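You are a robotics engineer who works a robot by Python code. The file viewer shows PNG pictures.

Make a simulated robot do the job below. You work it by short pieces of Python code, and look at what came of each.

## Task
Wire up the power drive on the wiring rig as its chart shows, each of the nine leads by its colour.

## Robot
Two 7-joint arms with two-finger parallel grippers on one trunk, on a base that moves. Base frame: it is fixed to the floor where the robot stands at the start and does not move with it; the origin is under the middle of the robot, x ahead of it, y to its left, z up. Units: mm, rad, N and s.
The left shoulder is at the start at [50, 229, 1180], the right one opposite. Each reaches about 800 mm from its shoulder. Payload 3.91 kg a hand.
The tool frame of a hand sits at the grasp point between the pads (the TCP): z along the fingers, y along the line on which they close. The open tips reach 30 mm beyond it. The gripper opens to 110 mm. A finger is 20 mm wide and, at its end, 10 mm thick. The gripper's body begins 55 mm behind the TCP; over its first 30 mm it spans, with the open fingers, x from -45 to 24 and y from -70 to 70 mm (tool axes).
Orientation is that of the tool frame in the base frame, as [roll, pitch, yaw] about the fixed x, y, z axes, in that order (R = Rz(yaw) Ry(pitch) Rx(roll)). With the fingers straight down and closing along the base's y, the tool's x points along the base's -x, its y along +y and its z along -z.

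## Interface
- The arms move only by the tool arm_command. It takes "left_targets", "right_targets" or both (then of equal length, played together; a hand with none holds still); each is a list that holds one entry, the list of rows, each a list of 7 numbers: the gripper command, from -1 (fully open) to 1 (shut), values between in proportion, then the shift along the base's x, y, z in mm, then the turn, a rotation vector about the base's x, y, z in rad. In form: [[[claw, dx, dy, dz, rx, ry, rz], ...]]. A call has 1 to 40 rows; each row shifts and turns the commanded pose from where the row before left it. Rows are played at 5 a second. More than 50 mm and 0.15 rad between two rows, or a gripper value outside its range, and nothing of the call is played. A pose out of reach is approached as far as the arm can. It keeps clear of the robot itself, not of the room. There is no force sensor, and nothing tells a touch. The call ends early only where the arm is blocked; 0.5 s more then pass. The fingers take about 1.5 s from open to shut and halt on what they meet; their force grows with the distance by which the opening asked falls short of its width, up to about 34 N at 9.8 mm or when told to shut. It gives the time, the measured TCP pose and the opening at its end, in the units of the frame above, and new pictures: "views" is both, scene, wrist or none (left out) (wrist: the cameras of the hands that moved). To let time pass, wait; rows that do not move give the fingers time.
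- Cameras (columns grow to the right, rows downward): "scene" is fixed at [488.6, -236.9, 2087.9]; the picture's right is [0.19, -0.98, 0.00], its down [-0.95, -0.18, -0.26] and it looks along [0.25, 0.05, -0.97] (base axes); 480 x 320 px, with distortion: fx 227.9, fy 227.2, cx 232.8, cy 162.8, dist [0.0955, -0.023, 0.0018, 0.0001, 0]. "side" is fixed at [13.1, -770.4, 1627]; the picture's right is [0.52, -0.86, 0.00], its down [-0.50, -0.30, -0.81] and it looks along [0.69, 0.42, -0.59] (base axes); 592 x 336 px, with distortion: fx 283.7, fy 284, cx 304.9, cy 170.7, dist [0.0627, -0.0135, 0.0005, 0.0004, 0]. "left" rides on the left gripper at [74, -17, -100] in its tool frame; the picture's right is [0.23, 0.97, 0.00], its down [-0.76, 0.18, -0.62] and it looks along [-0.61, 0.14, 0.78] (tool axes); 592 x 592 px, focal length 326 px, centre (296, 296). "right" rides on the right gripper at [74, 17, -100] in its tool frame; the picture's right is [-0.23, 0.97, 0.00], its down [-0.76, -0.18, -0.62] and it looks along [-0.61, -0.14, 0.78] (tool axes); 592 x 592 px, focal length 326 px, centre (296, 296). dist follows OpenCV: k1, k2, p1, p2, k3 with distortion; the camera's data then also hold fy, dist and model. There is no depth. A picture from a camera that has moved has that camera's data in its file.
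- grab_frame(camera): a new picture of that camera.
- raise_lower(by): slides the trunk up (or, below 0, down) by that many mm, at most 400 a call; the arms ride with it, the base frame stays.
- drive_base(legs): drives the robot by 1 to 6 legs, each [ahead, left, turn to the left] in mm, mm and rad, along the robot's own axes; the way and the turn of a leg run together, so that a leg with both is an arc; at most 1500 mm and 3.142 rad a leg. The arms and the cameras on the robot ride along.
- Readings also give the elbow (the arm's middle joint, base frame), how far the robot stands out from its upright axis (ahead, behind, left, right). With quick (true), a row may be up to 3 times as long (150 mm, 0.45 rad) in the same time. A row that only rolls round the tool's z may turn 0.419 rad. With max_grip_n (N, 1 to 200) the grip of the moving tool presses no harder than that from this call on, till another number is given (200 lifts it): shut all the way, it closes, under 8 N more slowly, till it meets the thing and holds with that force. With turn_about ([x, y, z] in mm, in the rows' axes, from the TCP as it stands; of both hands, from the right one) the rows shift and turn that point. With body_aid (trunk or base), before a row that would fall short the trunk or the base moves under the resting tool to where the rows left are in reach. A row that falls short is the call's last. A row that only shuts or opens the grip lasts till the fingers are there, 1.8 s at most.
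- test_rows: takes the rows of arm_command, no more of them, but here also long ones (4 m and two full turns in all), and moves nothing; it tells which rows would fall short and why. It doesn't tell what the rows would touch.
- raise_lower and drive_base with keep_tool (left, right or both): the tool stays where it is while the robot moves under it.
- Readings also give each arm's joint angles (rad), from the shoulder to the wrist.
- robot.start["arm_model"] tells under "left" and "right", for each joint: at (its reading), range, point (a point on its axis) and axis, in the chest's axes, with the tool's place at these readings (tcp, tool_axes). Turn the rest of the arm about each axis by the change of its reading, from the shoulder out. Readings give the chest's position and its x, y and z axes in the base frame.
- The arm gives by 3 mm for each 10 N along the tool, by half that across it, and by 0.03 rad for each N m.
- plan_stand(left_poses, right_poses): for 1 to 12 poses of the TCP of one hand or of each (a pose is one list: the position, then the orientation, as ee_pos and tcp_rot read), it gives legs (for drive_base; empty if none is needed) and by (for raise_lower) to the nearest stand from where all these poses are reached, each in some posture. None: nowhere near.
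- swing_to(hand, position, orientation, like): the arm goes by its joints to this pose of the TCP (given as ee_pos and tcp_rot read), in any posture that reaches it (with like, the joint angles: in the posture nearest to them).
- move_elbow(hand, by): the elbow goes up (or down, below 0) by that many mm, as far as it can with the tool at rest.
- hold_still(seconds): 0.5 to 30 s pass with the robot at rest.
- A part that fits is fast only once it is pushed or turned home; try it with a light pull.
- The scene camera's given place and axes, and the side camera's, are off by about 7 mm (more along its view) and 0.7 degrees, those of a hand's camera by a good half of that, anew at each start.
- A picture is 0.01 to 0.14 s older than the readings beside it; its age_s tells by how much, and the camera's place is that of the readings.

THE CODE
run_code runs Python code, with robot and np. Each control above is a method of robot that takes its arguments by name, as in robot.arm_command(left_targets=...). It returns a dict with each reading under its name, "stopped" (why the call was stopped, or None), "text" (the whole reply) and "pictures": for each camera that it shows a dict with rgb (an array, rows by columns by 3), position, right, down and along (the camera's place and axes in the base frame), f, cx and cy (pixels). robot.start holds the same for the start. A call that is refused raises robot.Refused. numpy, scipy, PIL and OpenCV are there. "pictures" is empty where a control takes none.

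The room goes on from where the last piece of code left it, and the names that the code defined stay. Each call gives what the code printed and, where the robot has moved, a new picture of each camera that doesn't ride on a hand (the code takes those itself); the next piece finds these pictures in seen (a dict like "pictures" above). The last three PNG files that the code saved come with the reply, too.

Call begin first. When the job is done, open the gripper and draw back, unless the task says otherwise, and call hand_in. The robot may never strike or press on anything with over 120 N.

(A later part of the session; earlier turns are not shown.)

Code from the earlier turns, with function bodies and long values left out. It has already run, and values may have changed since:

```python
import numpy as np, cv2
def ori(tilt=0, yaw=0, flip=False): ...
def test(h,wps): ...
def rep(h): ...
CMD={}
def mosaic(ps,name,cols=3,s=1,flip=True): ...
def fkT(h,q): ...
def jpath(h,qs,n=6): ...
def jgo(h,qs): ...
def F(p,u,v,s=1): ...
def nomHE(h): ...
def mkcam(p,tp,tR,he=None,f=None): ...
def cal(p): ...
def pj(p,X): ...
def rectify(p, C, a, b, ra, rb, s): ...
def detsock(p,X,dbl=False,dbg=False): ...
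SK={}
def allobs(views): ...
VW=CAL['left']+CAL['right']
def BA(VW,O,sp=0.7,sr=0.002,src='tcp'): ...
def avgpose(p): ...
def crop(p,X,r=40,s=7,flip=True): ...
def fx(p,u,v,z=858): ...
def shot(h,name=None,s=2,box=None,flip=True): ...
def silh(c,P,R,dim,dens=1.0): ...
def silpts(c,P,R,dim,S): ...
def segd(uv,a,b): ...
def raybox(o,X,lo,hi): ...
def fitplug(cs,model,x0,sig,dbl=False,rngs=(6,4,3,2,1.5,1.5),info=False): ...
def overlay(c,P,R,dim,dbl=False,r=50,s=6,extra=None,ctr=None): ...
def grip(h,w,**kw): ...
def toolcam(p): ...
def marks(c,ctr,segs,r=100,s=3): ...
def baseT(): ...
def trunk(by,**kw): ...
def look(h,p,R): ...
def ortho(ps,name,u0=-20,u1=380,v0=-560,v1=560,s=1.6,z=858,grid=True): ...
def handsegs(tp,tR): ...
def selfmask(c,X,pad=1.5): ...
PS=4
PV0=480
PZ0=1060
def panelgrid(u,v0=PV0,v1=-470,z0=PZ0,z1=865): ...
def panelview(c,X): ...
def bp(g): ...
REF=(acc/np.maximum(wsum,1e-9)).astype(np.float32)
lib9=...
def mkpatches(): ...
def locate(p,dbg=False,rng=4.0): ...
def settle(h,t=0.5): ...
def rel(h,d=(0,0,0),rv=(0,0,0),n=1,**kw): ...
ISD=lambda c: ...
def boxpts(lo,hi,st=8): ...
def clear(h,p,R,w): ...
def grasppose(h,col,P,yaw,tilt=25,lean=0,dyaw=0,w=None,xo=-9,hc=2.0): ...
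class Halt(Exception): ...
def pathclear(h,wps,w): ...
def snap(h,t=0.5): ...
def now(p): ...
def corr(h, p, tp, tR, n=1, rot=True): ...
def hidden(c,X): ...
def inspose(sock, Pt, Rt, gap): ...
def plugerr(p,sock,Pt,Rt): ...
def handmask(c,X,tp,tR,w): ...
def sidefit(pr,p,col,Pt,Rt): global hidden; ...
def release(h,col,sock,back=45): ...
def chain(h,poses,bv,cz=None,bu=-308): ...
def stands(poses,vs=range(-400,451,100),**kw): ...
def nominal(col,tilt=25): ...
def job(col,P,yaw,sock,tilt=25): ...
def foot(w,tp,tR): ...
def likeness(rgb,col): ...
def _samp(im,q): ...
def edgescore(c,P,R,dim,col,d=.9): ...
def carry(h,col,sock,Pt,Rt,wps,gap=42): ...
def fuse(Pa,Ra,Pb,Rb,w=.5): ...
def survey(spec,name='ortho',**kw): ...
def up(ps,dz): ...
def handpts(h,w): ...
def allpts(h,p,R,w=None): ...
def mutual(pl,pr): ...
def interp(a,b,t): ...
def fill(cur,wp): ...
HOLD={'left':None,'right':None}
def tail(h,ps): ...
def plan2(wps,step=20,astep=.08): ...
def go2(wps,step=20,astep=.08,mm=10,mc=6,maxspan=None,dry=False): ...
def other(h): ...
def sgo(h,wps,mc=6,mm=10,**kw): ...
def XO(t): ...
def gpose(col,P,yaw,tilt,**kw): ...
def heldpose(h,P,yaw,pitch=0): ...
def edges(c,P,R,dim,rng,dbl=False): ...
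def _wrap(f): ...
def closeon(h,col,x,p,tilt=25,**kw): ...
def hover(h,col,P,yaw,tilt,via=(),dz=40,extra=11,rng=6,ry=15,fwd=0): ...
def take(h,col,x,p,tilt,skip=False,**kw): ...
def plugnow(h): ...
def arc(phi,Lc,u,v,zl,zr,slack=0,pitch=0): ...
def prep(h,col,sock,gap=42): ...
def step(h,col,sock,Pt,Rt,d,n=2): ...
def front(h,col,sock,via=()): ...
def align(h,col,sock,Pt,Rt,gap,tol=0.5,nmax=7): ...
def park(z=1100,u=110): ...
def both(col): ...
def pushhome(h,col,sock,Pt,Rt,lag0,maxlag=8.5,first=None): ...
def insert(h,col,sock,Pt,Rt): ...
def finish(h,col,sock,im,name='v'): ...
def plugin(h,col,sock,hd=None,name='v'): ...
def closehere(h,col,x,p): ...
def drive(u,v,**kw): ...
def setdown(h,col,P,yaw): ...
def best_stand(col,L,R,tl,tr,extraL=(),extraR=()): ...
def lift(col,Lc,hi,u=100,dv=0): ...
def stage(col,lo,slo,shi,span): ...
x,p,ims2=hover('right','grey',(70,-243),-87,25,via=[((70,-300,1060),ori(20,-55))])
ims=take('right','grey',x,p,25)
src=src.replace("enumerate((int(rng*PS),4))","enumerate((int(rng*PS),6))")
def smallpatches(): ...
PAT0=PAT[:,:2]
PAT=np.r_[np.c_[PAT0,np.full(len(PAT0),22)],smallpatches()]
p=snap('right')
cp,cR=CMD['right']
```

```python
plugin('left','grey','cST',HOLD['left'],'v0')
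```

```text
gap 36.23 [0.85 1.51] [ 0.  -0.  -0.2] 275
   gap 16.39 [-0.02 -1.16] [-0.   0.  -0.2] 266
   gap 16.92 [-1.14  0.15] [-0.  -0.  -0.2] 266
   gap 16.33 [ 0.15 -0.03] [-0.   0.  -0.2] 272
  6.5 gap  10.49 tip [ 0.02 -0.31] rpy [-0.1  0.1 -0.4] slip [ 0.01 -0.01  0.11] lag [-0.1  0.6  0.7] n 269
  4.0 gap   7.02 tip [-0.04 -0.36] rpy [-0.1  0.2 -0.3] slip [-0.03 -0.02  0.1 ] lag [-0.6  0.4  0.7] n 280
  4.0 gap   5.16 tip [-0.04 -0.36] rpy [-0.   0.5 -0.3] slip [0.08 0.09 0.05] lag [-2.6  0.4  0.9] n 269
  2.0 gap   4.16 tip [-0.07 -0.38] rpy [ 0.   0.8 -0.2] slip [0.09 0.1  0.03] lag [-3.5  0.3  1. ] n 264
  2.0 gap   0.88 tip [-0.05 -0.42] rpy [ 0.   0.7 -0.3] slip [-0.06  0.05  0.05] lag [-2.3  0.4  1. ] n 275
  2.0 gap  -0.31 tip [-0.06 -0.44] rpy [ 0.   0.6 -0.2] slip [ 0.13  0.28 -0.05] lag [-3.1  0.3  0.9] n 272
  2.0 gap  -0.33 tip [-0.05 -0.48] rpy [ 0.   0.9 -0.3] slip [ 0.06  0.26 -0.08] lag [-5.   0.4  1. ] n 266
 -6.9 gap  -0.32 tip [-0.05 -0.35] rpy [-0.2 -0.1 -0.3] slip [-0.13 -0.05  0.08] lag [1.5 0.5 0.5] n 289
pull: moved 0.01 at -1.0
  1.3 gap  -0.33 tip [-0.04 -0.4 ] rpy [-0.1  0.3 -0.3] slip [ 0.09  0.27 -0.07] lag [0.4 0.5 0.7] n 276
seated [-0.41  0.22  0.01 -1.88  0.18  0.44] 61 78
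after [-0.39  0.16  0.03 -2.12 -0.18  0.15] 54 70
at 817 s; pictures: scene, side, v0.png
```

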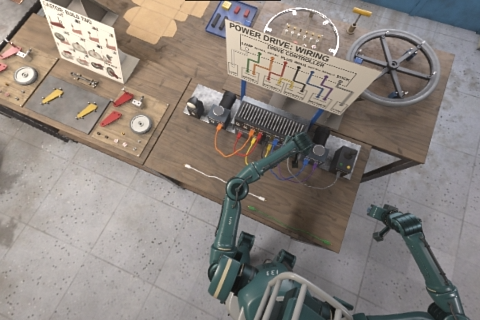

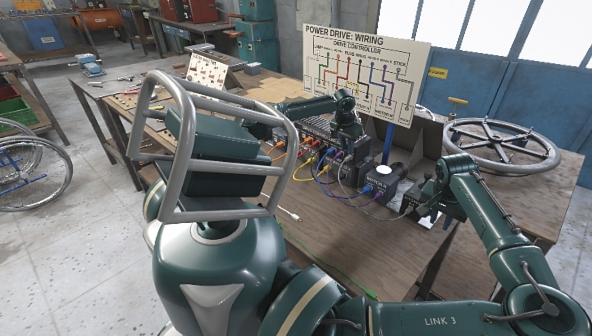

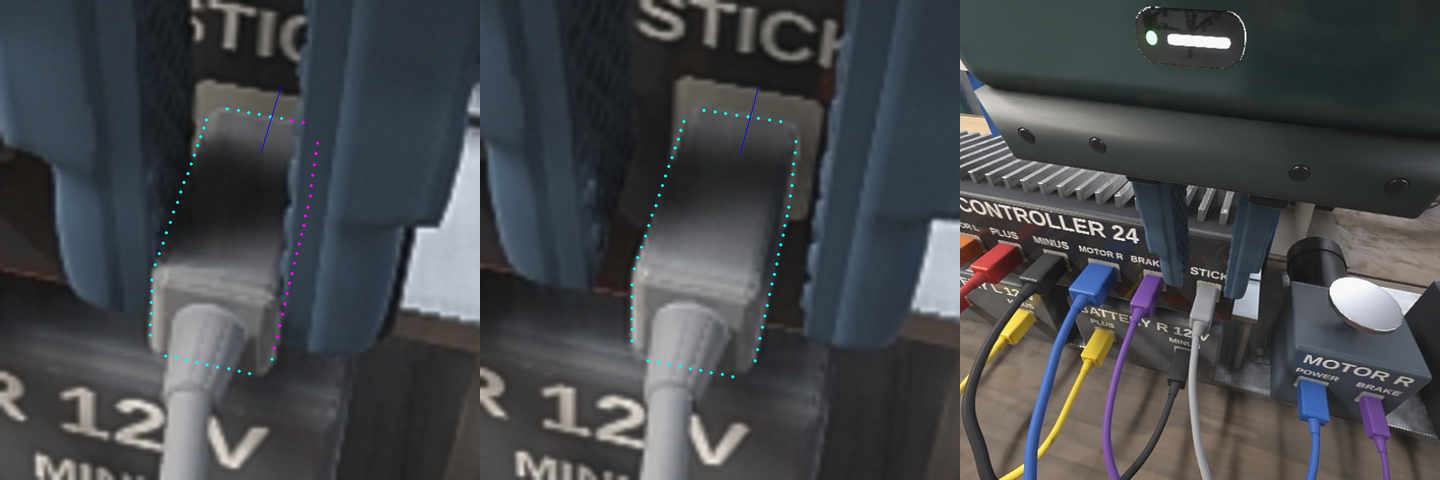

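```python
cp,cR=CMD['left']; sgo('left',[(cp+[-40,0,30],None)])
rep('left'); rep('right')
import inspect
```

```text
left T [ 290.5  -138.82 1106.6 ] z [ 0.24  0.   -0.97] y [-0.  1.  0.] w 22.6 q [ 1.94  0.38 -1.69  1.13  1.7  -1.56  0.74] elb [  15.   49. 1238.]
right T [ 193.93 -541.7  1077.6 ] z [ 0.26  0.   -0.96] y [-0.  1.  0.] w 23.0 q [ 2.02  0.93 -1.76  1.74  1.68 -1.51  0.8 ] elb [ -76. -741. 1218.]
at 817 s; pictures: scene, side
```

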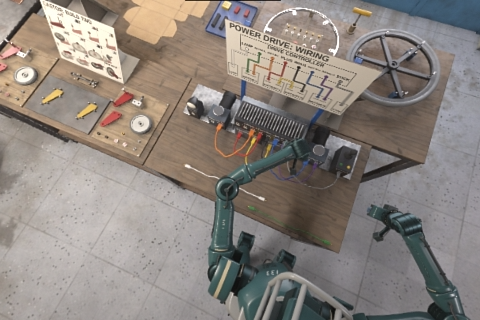

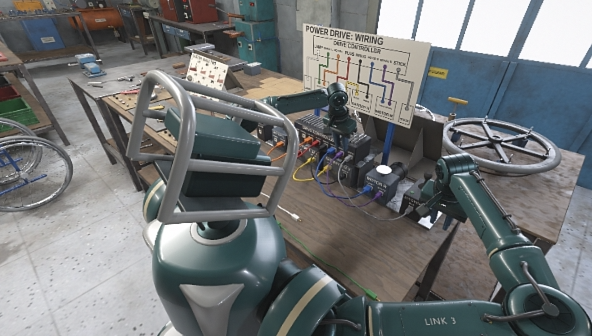

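```python
b=best_stand('green',(17,-77,90),(18,-477,-90),25,14); park(); drive(*b)
x,p,ims=hover('left','green',(17,-77),90,25,via=[((37,-47,1050),ori(25,50))]); mosaic(ims,'v')
```

```text
[(0.25, -470, -197.0, 0.25, 0.27), (0.25, -470, -237.0, 0.25, 0.28), (0.24, -470, -277.0, 0.24, 0.3), (0.22, -430, -317.0, 0.22, 0.22), (0.22, -470, -317.0, 0.22, 0.31)]
{'mutual': 310.8, 'rig': (83.0, 'fing', 'ctl', 'left'), 'low': 201.0, 'span': 0.0, 'n': 7}
base (array([-471.69, -196.25]), -0.0020000000000000018) 821.2
green [ 17.53 -74.93 857.39  90.25   0.65   0.56] {'n': 76, 'inl': 72, 'med': 0.1, 'sc': 0.66, 'dz': np.float64(-0.0)}
at 826 s; pictures: scene, side, v.png
```

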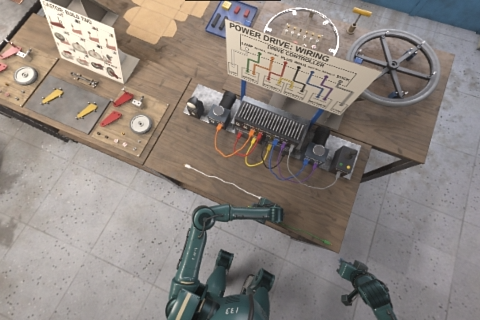

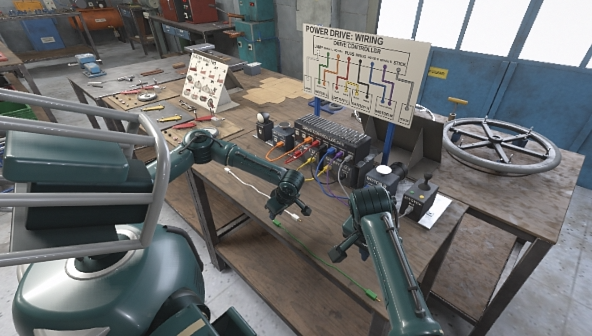

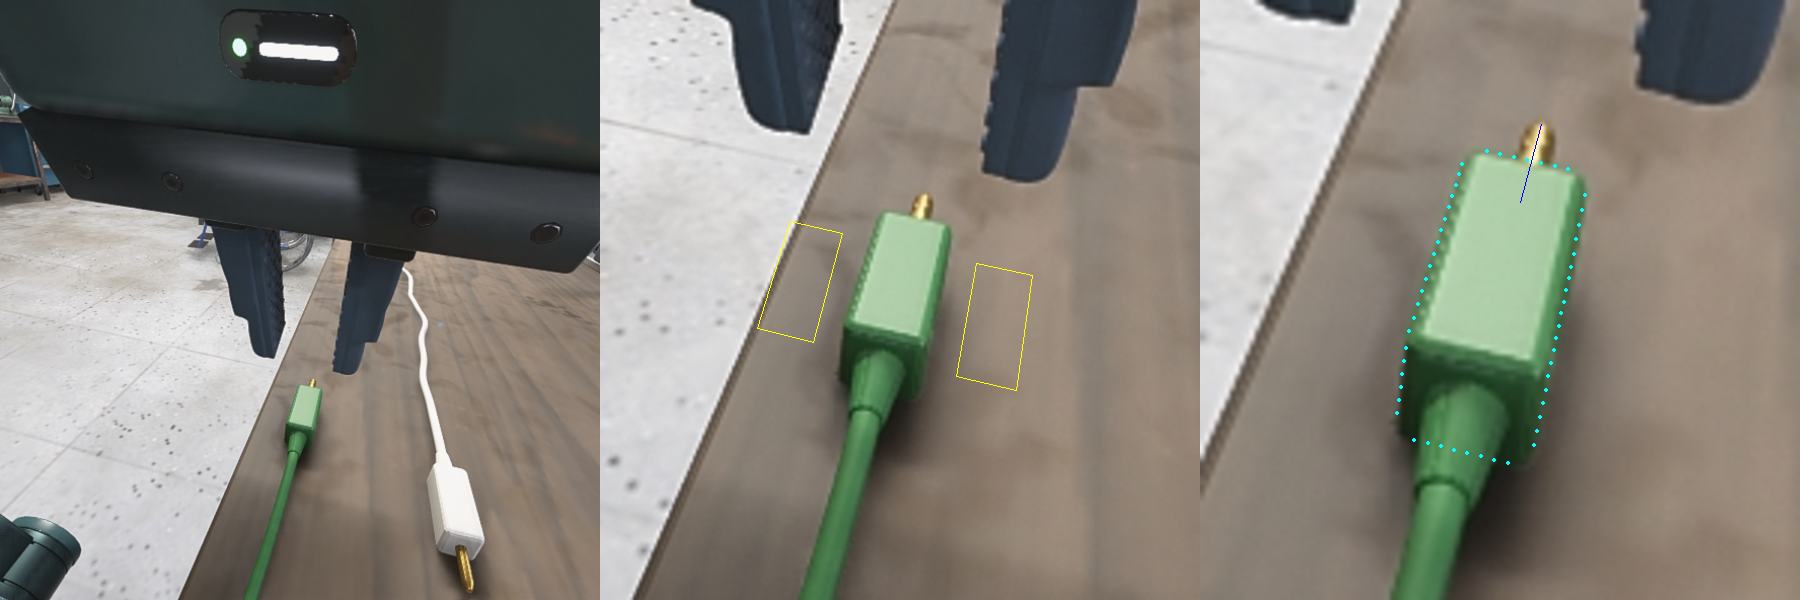

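```python
ims=take('left','green',x,p,25)
x,p,ims2=hover('right','green',(18,-477),-90,14,via=[((18,-532,1060),ori(20,-55))]); mosaic(ims+ims2,'v',cols=3,s=.8)
```

```text
table [ 17.58 -76.04 857.43  90.94   1.03   1.84] {'n': 67, 'inl': 60, 'med': 0.14, 'sc': 0.62, 'dz': np.float64(-0.2)}
at [-0.37 -0.08  1.52] [ 16.62 -74.64 857.56  90.99   0.95   2.84] 48 72
width 12.8 hand [-1.19  0.36 30.98] tilt 25.4 [ 0.02  0.36  0.09 -0.05 -0.03  0.12] 36 36
green [  17.16 -476.73  857.25  -90.22    0.81   -0.41] {'n': 77, 'inl': 77, 'med': 0.08, 'sc': 0.8, 'dz': np.float64(-0.2)}
at 837 s; pictures: scene, side, v.png
```

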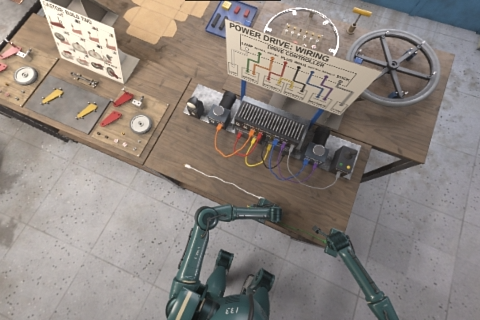

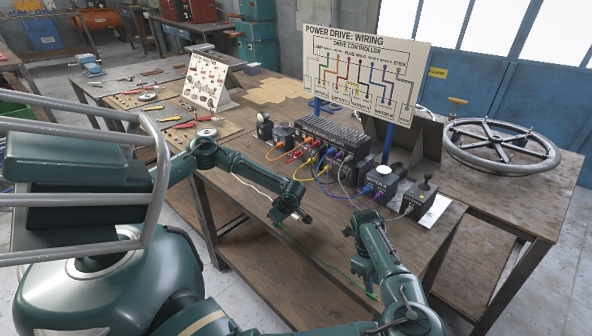

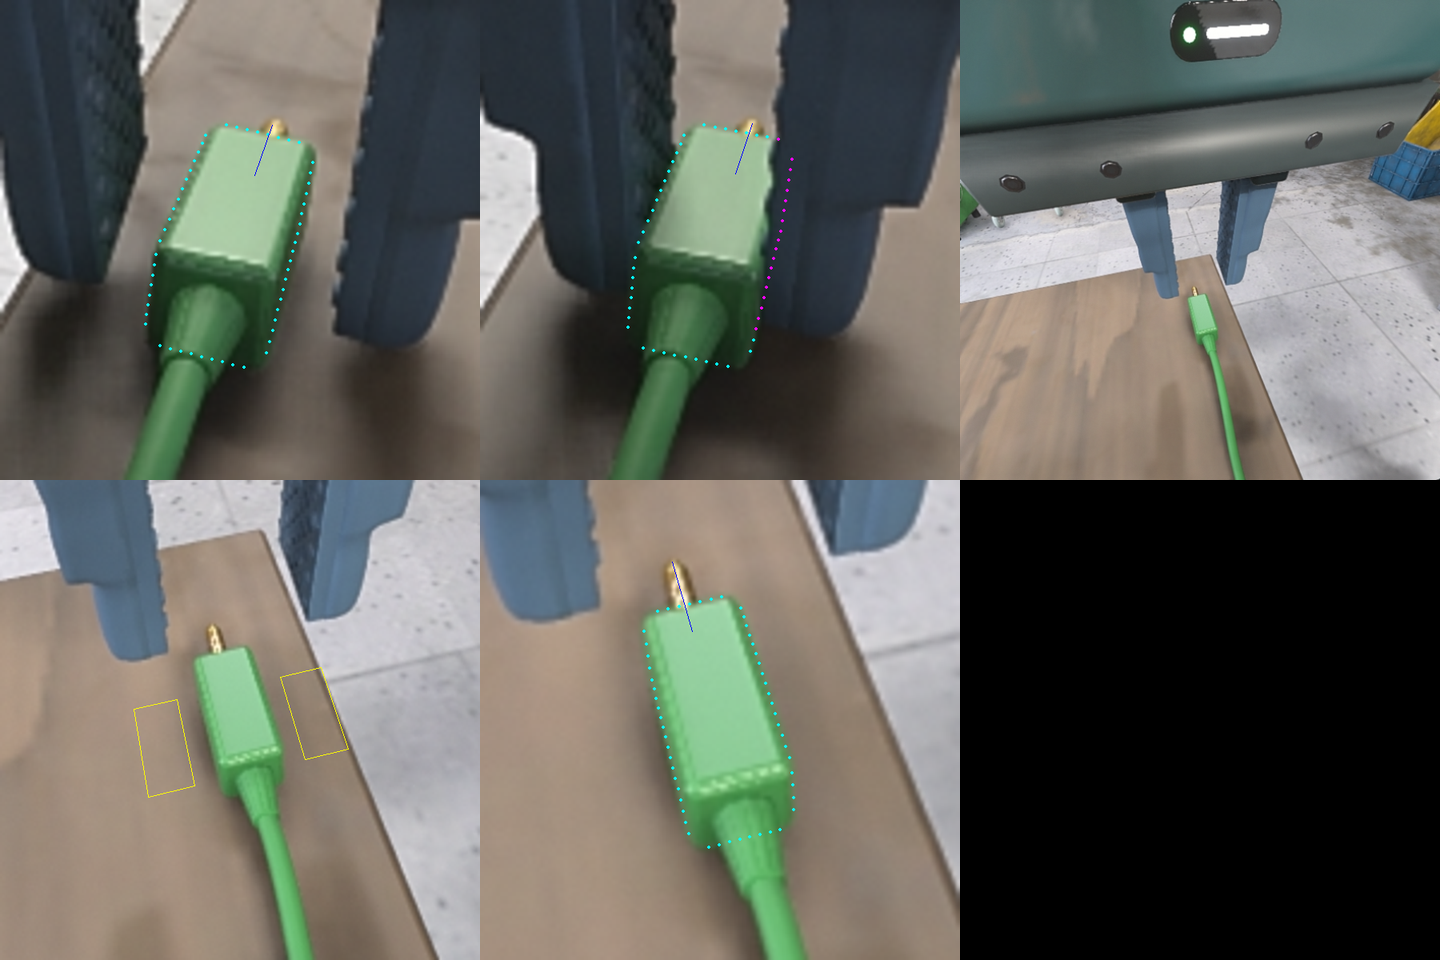

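```python
ims=take('right','green',x,p,14); mosaic(ims+lift('green',351,'right',u=40),'v0',cols=6,s=.5)
```

```text
table [  17.23 -476.79  857.08  -89.84    0.05    0.02] {'n': 80, 'inl': 78, 'med': 0.1, 'sc': 0.67, 'dz': np.float64(-0.1)}
at [-0.62  0.62 -0.53] [  17.41 -475.36  857.36  -90.26    1.4    -1.18] 74 82
width 12.7 hand [-1.32  0.28 27.1 ] tilt 14.7 [ 0.02  0.28 -0.07 -0.    0.01  0.03] 47 47
[ 16.45 -75.33 856.66] 90.95384144290784 [  17.91 -475.83  856.7 ] -89.64881831001539 350.5014347877719
{'mutual': 89.4, 'rig': (88.0, 'rail', 'table', 'left'), 'low': 15.8, 'span': 349.8, 'n': 23}
left [-0.    0.14  0.01 -0.07 -0.01 -0.02] 26 26 12.8
right [ 0.09 -0.05  0.05  0.01  0.02 -0.08] 28 34 12.7
at 849 s; pictures: scene, side, v0.png
```

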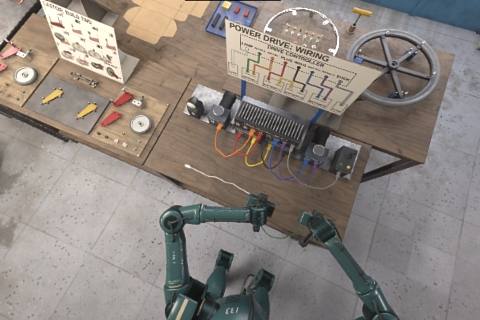

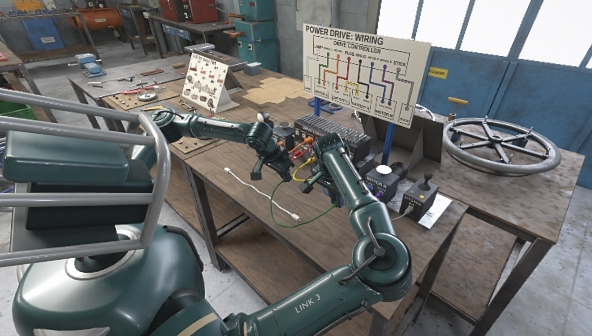

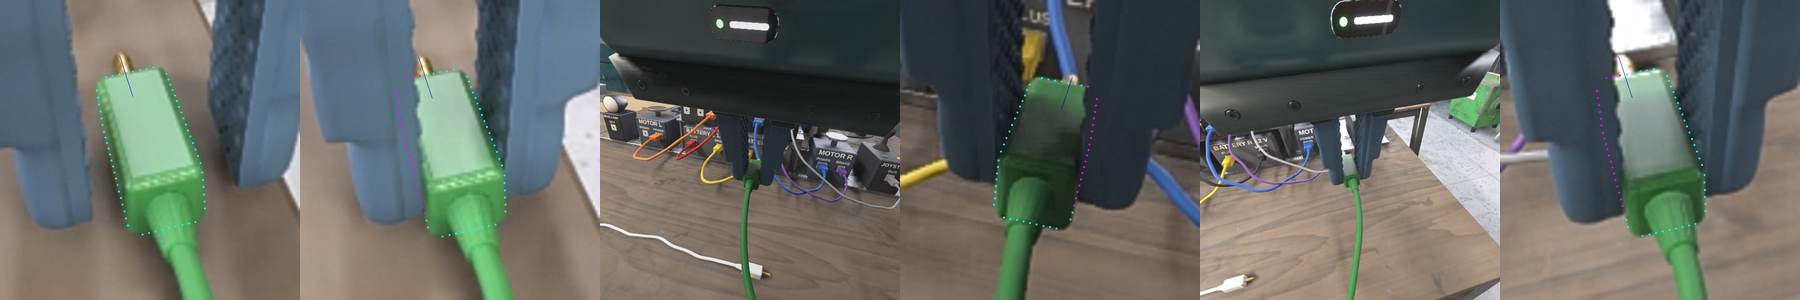

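```python
drive(-307,210); hd=stage('green','left','mLb','cBL',270)
```

```text
base (array([-311.49,  214.28]), -0.0020000000000000018) 852.9
{'mutual': 81.4, 'rig': (49.4, 'fing', 'mL', 'left'), 'low': 57.5, 'span': 227.6, 'n': 9}
left T [292.03 309.33 942.5 ] z [ 0.43  0.   -0.9 ] y [0. 1. 0.] w 12.8 q [ 1.67  0.4  -1.78  1.41  1.29 -1.19  1.09] elb [  31.  543. 1158.]
every row is in reach ([(7.4, 'fing', 'mL'), (25.0, 'fing', 'mLd')], 57.5)
hand [-0.03  0.08 -0.05 -0.04  0.02 -0.09] 34 39 {'gap': 40.45, 'tip': array([0.4 , 1.29]), 'front': array([0.43, 1.3 ]), 'rpy': array([ 0. ,  0. , -0.1])} 86 12.8
at 856 s; pictures: scene, side, v.png
```

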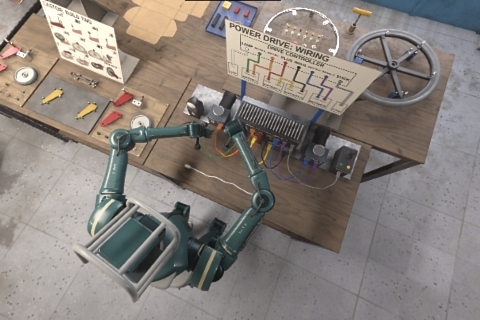

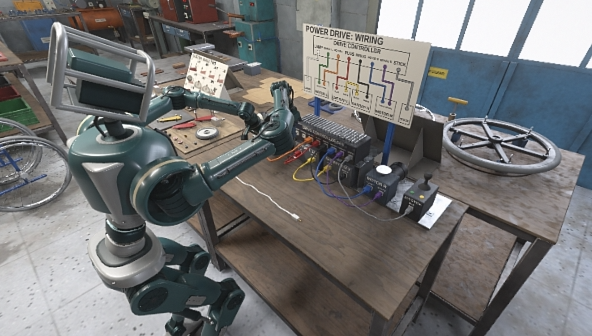

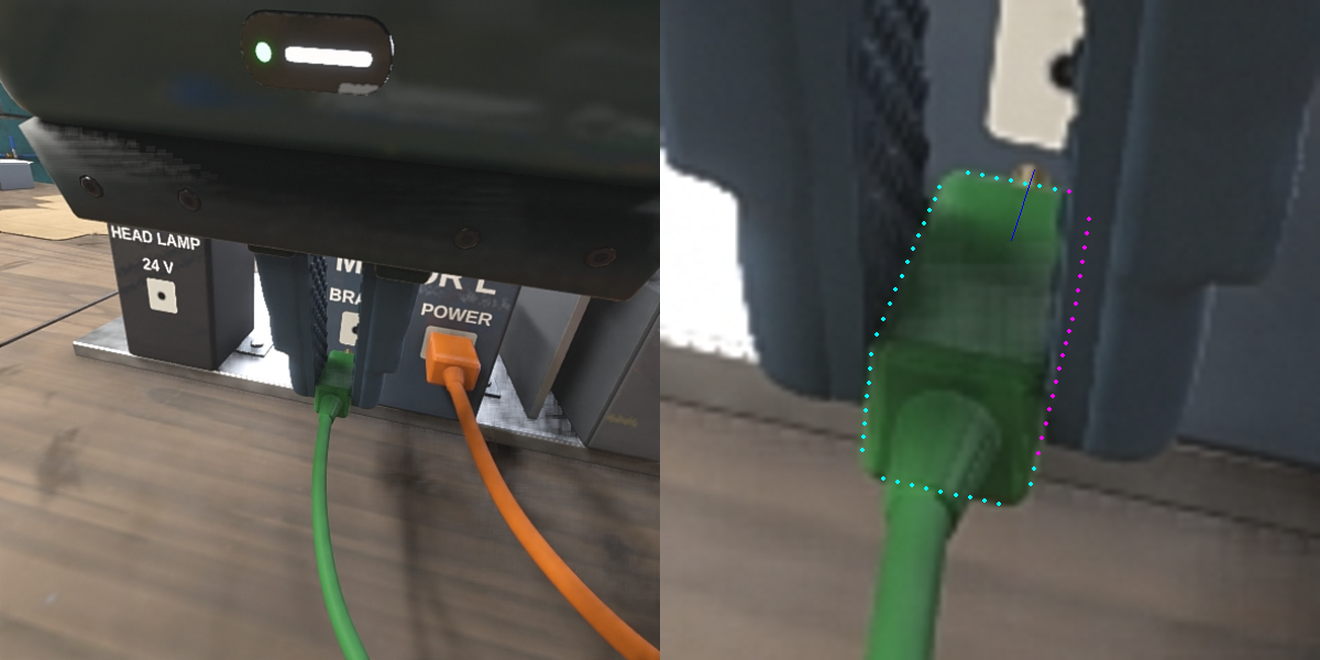

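```python
plugin('left','green','mLb',HOLD['left'],'v0')
```

```text
gap 40.44 [0.38 1.29] [ 0.1  0.  -0. ] 83
   gap 17.37 [-0.93 -0.62] [ 0.1 -0.  -0. ] 140
   gap 17.34 [-0.86 -0.57] [ 0.1 -0.  -0. ] 138
   gap 16.73 [0.51 0.4 ] [ 0.1 -0.  -0. ] 151
  6.5 gap  11.14 tip [1.57 0.17] rpy [ 0.1 -0.  -0. ] slip [-0.13 -0.14  0.07] lag [1.2 1.  0.8] n 158
  4.0 gap   8.38 tip [ 0.25 -0.65] rpy [-0.1  0.1 -0.4] slip [-0.11 -0.15  0.11] lag [-0.  -0.   0.1] n 157
  4.0 gap   4.97 tip [ 0.2 -0.7] rpy [-0.   0.3 -0.2] slip [-0.13 -0.16  0.08] lag [-0.5 -0.2  0.2] n 156
  2.0 gap   4.17 tip [ 0.2  -0.69] rpy [-0.   0.5 -0.3] slip [-0.13 -0.15  0.08] lag [-1.6 -0.2  0.3] n 159
  2.0 gap   3.43 tip [ 0.19 -0.68] rpy [ 0.   0.6 -0.2] slip [-0.12 -0.15  0.08] lag [-2.8 -0.3  0.4] n 164
  2.0 gap   1.11 tip [ 0.19 -0.71] rpy [ 0.   0.5 -0.2] slip [-0.12 -0.14  0.07] lag [-2.5 -0.3  0.3] n 161
  2.0 gap  -0.91 tip [ 0.17 -0.73] rpy [ 0.1  0.5 -0.1] slip [-0.1  -0.14  0.1 ] lag [-2.5 -0.4  0.3] n 159
  2.0 gap  -1.24 tip [ 0.17 -0.75] rpy [ 0.1  0.7 -0.1] slip [-0.13 -0.15  0.03] lag [-4.1 -0.4  0.4] n 170
  2.0 gap  -1.27 tip [ 0.16 -0.79] rpy [ 0.1  0.9 -0.1] slip [-0.09 -0.08  0.03] lag [-6.  -0.4  0.5] n 178
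 -9.6 gap  -1.23 tip [ 0.18 -0.59] rpy [-0.2 -0.3 -0.3] slip [-0.11 -0.15  0.09] lag [ 2.9 -0.1 -0.2] n 161
pull: moved 0.04 at -0.9
  1.2 gap  -1.20 tip [ 0.18 -0.59] rpy [-0.2 -0.2 -0.3] slip [-0.15 -0.14  0.04] lag [ 1.8 -0.1 -0.1] n 161
seated [-0.25  0.1  -0.02  0.32  0.31 -0.2 ] 42 51
after [-0.48  0.34 -0.02  0.92  0.43 -0.  ] 45 65
at 877 s; pictures: scene, side, v0.png
```

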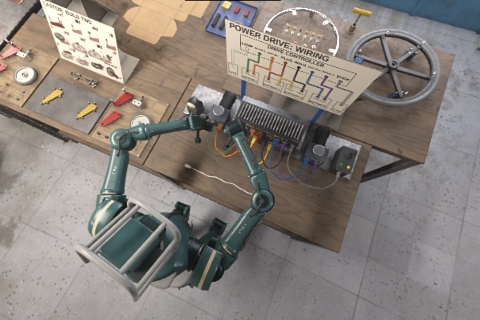

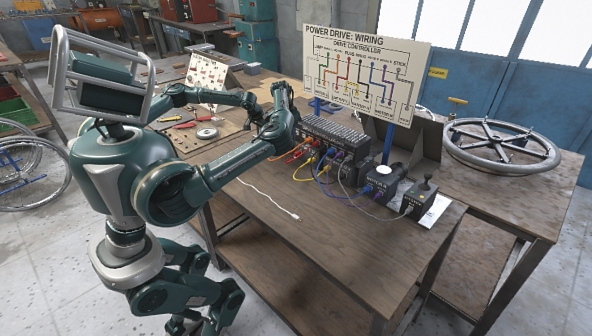

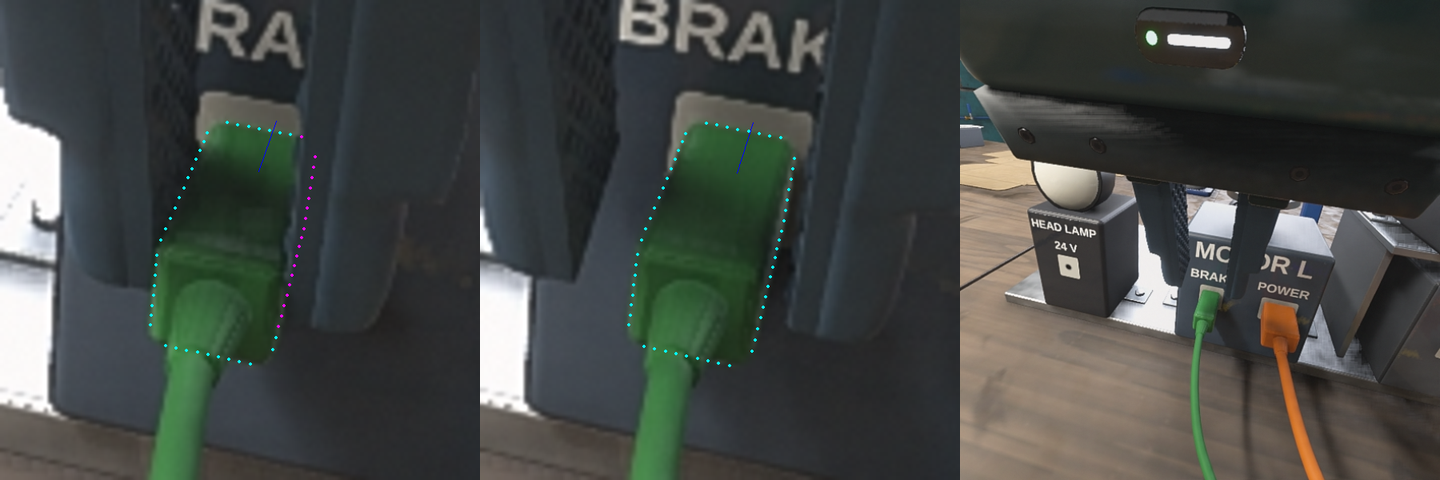

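```python
cp,cR=CMD['left']; sgo('left',[(cp+[-30,50,50],None),((200,480,1080),ori(15,0))])
hd=front('right','green','cBL')
```

```text
right T [ 303.69  114.84 1033.6 ] z [ 0.25  0.   -0.97] y [-0.  1.  0.] w 12.7 q [ 1.8   0.3  -1.69  1.12  1.6  -1.45  0.82] elb [  35.  -90. 1196.]
hand [ 0.11  0.18  0.01 -0.14  0.04 -0.21] 42 42 {'gap': 35.59, 'tip': array([2.01, 0.05]), 'front': array([2.04, 0.02]), 'rpy': array([ 0. , -0.1, -0.1])} 194 12.7
at 880 s; pictures: scene, side, v.png
```

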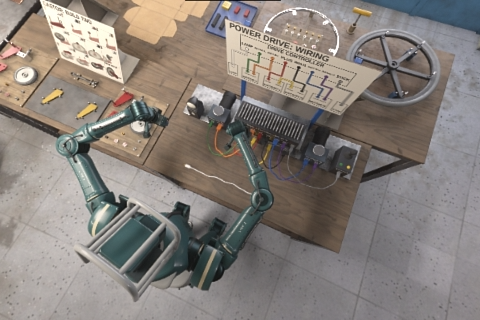

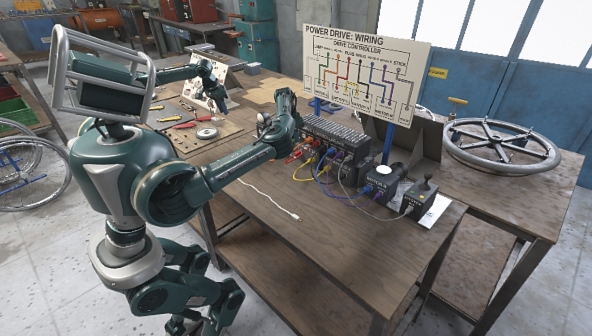

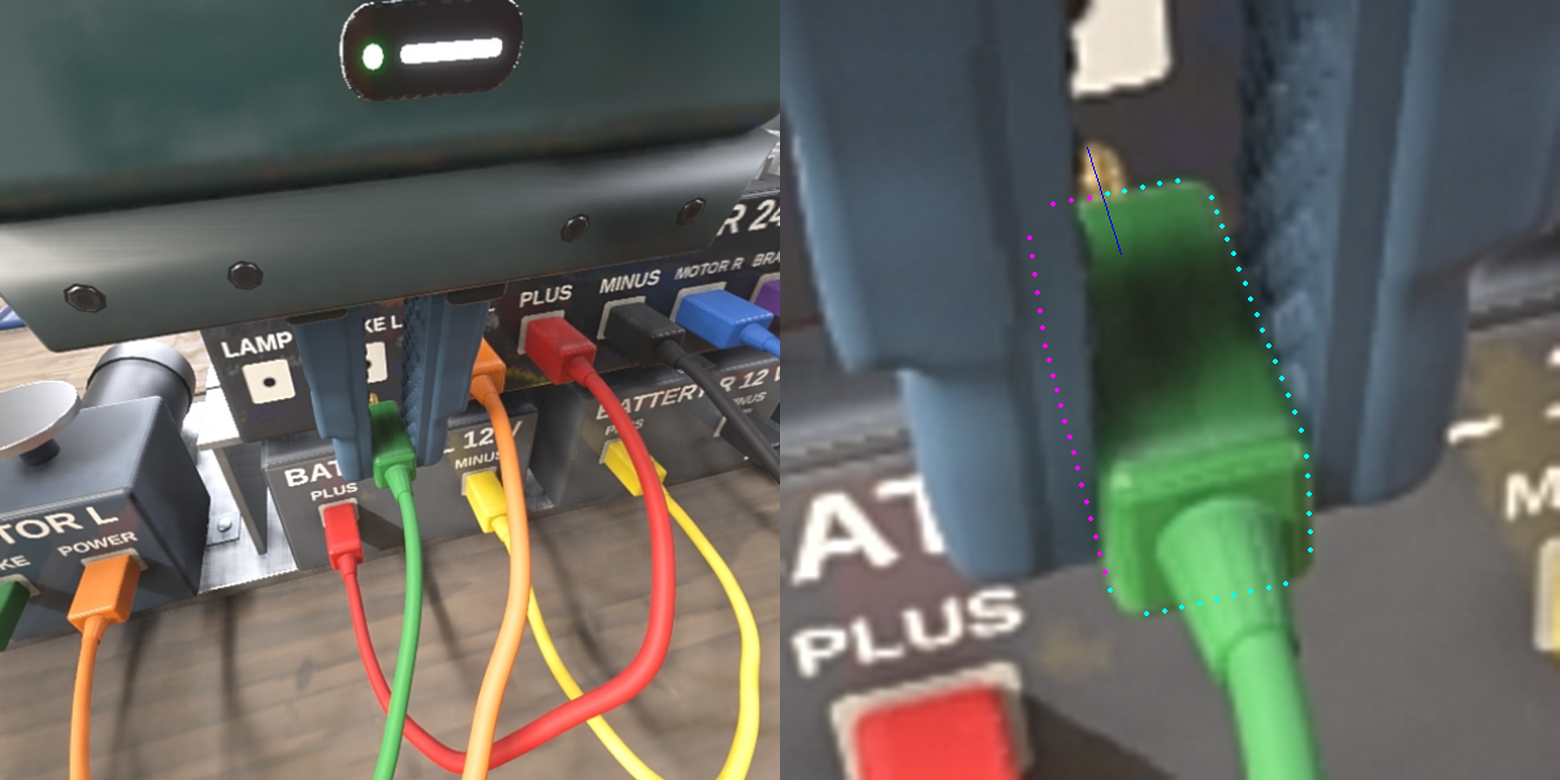

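```python
plugin('right','green','cBL',HOLD['right'],'v0'); cp,cR=CMD['right']; sgo('right',[(cp+[-40,0,30],None)])
```

```text
gap 35.72 [ 1.85 -0.04] [ 0.2 -0.1  0.1] 194
   gap 18.16 [ 0.33 -1.51] [ 0.2 -0.2  0.1] 205
   gap 16.83 [-0.24  0.59] [ 0.2 -0.2  0.1] 229
  6.5 gap  10.57 tip [0.19 0.18] rpy [ 0.3 -0.1  0.2] slip [ 0.29 -0.26  0.19] lag [-1.   2.  -0.8] n 238
  4.0 gap   6.93 tip [0.19 0.2 ] rpy [0.3 0.  0.2] slip [ 0.27 -0.23  0.26] lag [-1.3  1.9 -0.7] n 227
  4.0 gap   4.74 tip [0.2 0.2] rpy [0.2 0.4 0.2] slip [ 0.28 -0.2   0.2 ] lag [-2.9  2.  -0.4] n 236
  2.0 gap   4.13 tip [0.19 0.2 ] rpy [0.3 0.7 0.3] slip [ 0.3  -0.2   0.24] lag [-4.2  1.9 -0.3] n 232
  2.0 gap   0.77 tip [0.2 0.2] rpy [0.3 0.4 0.2] slip [ 0.29 -0.2   0.23] lag [-3.   2.  -0.4] n 228
  2.0 gap   0.18 tip [0.21 0.19] rpy [0.2 0.6 0.1] slip [ 0.28 -0.18  0.18] lag [-4.3  2.1 -0.3] n 231
  2.0 gap   0.17 tip [0.21 0.14] rpy [-0.2  1.   0.1] slip [ 0.29 -0.19  0.19] lag [-6.1  2.2 -0.1] n 228
 -6.8 gap   0.19 tip [0.21 0.24] rpy [0.  0.  0.1] slip [ 0.27 -0.21  0.19] lag [ 0.2  2.2 -0.6] n 234
pull: moved 0.02 at -1.0
  1.3 gap   0.20 tip [0.22 0.23] rpy [-0.   0.1  0.2] slip [ 0.26 -0.21  0.18] lag [-1.   2.1 -0.6] n 231
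seated [ 0.12  0.1  -0.04 -0.07  0.78 -0.16] 59 71
after [-0.08  0.13 -0.04  0.06  0.62 -0.08] 68 71
at 898 s; pictures: scene, side, v0.png
```

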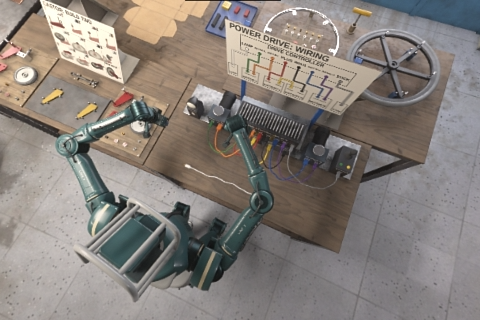

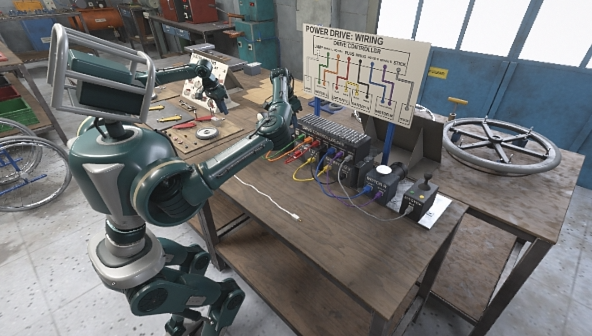

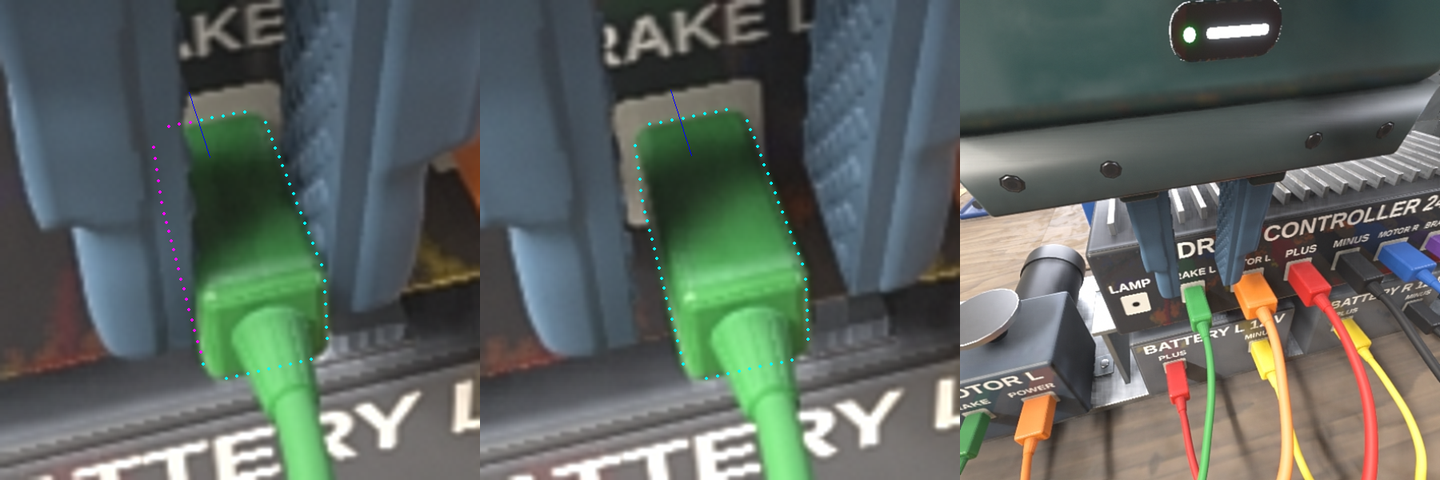

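```python
b=best_stand('white',(84,333,90),(84,-108,-90),25,14); park(); drive(*b)
x,p,ims=hover('left','white',(84,333),90,25,via=[((104,363,1050),ori(25,50))]); mosaic(ims,'v')
```

```text
[(0.25, -390, 152.0, 0.25, 0.27), (0.23, -390, 112.0, 0.23, 0.29), (0.23, -430, 192.0, 0.23, 0.27), (0.23, -430, 152.0, 0.23, 0.28), (0.22, -390, 192.0, 0.22, 0.26)]
{'mutual': 278.7, 'rig': (78.9, 'fing', 'ctl', 'right'), 'low': 200.6, 'span': 0.0, 'n': 8}
base (array([-386.71,  151.89]), 0.006000000000000005) 901.1
white [ 83.41 333.55 857.47  90.05  -0.35  -0.74] {'n': 70, 'inl': 66, 'med': 0.06, 'sc': 0.75, 'dz': np.float64(0.1)}
at 907 s; pictures: scene, side, v.png
```

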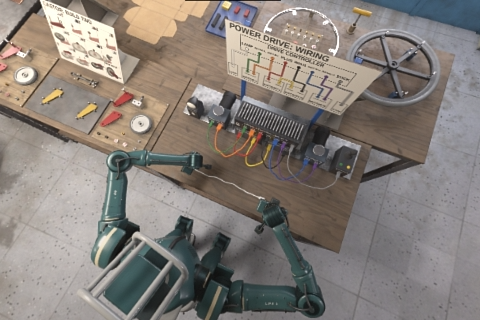

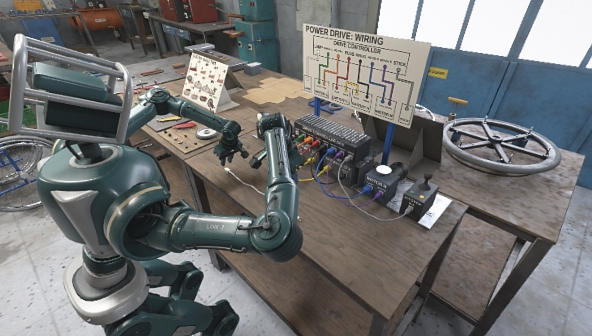

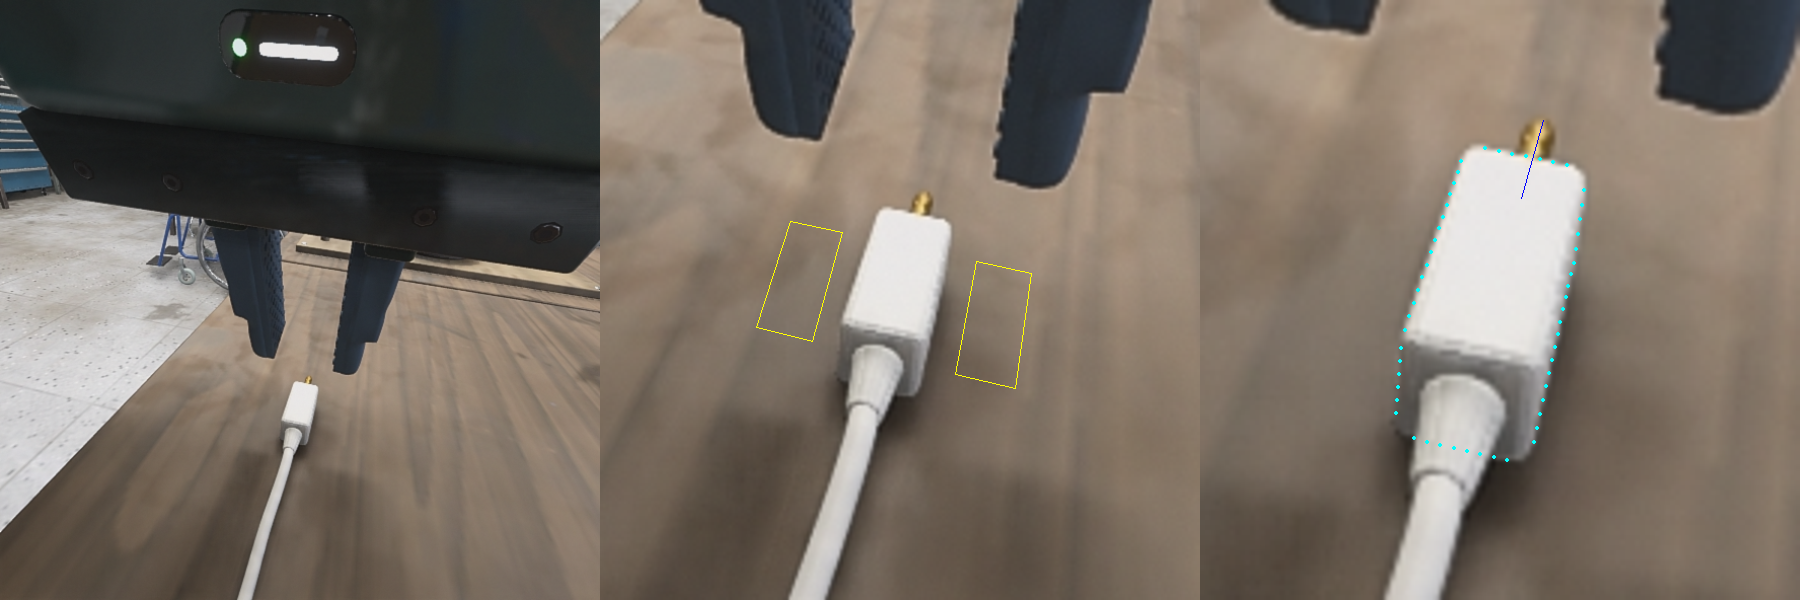

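```python
print(SK['lamp'],SK['cLAMP'])
print(clear('left',*inspose('lamp',*HOLD['left'],0),13), clear('left',*inspose('lamp',*HOLD['left'],0),23))
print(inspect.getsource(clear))
for k in ['BOX','BOXES','OBS']:
    if k in globals(): print(k,globals()[k])
```

```text
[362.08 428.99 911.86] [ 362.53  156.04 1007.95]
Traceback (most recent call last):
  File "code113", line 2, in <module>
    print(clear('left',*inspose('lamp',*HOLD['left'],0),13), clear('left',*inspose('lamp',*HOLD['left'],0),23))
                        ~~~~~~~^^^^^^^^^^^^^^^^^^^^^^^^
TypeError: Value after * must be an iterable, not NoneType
at 907 s; pictures: none, as the robot has not moved
```

```python
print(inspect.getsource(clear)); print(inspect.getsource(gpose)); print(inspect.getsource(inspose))
for tl in (14,25,32):
    gp,gR=gpose('white',(0,0,857.3),0,tl)
    Pt=gR.T@(np.array([0,0,857.3])-gp); Rt=gR.T
    print(tl,Pt)
    try:
        print(clear('left',*inspose('lamp',Pt,Rt,0),13), clear('left',*inspose('lamp',Pt,Rt,0),23))
    except Exception as e: print(e)
for k in ['BOX','BOXES','OBS','RIG']:
    if k in globals(): print(k,globals()[k])
```

```text
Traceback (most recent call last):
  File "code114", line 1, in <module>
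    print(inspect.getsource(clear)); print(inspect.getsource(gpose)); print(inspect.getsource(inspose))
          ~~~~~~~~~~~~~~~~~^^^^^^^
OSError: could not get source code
at 907 s; pictures: none, as the robot has not moved
```

```python
for tl in (14,25,32):
    gp,gR=gpose('white',(0,0,857.3),0,tl)
    Pt=gR.T@(np.array([0,0,857.3])-gp); Rt=gR.T
    print(tl,Pt)
    try:
        ip=inspose('lamp',Pt,Rt,0); print(ip[0],ip[1][:,2])
        print(clear('left',*ip,13), clear('left',*ip,23))
    except Exception as e: print(e)
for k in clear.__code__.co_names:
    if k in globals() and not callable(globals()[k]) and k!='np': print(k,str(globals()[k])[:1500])
```

```text
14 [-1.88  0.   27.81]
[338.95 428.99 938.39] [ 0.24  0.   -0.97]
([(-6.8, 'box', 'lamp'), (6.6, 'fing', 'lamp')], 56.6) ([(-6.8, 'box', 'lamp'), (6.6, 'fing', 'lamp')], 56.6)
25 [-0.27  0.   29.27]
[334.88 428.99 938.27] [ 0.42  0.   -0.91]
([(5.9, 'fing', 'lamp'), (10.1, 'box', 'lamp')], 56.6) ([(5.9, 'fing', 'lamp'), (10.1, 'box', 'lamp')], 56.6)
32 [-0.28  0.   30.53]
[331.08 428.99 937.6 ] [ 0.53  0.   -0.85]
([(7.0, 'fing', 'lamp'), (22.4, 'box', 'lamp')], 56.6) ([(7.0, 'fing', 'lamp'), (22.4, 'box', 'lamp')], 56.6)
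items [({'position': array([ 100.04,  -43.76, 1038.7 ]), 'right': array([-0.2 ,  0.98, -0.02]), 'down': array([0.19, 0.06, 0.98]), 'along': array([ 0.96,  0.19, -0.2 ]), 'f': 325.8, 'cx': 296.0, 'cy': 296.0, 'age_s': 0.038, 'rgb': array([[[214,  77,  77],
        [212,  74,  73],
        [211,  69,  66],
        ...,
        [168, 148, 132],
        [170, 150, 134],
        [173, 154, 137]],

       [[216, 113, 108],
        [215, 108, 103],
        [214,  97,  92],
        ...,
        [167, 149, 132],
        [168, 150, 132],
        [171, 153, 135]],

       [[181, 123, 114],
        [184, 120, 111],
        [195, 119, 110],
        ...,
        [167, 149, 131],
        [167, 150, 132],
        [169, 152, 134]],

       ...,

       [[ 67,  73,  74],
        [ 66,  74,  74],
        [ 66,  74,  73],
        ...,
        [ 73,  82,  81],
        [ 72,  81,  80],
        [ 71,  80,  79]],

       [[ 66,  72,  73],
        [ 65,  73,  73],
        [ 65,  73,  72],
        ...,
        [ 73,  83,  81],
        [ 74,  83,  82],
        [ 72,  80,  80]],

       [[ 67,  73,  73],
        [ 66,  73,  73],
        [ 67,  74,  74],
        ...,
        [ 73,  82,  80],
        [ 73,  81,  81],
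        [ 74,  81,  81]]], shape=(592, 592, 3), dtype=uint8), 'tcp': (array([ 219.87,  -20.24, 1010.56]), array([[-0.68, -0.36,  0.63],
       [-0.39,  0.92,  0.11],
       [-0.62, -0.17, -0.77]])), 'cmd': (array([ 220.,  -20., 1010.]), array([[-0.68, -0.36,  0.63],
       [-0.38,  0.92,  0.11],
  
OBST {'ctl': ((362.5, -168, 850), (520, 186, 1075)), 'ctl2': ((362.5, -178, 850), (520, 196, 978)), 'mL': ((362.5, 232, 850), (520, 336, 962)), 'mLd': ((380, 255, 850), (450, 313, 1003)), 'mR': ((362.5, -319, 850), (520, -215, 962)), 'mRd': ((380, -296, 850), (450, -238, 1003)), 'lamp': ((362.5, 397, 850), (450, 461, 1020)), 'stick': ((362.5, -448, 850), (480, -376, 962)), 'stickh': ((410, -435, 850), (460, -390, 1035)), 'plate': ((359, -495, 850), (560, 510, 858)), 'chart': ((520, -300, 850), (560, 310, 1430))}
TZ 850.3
at 907 s; pictures: none, as the robot has not moved
```

```python
g=gpose('white',x,x[3],30); print(test('left',[up(g,40),g,up(g,110)])['text'][:300]); print(clear('left',*g,25), XO(25),XO(30))
print(chain('left',[g,up(g,110)],152,bu=-387))
gp,gR=gpose('white',(0,0,857.3),0,30); Pt=gR.T@(np.array([0,0,857.3])-gp); Rt=gR.T
print(Pt,chain('left',[inspose('lamp',Pt,Rt,42),inspose('lamp',Pt,Rt,-9)],292,bu=-307))
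x,p,ims=hover('left','white',x[:2],90,30); mosaic(ims,'v')
```

```text
every row is in reach
([(67.0, 'cam', 'table'), (68.1, 'rail', 'table')], 2.0) -9.0 -9.0
0.23
[-0.29  0.   30.17] 0.76
white [ 83.28 333.18 857.51  90.13  -0.5   -0.97] {'n': 67, 'inl': 65, 'med': 0.05, 'sc': 0.72, 'dz': np.float64(0.1)}
at 909 s; pictures: scene, side, v.png
```

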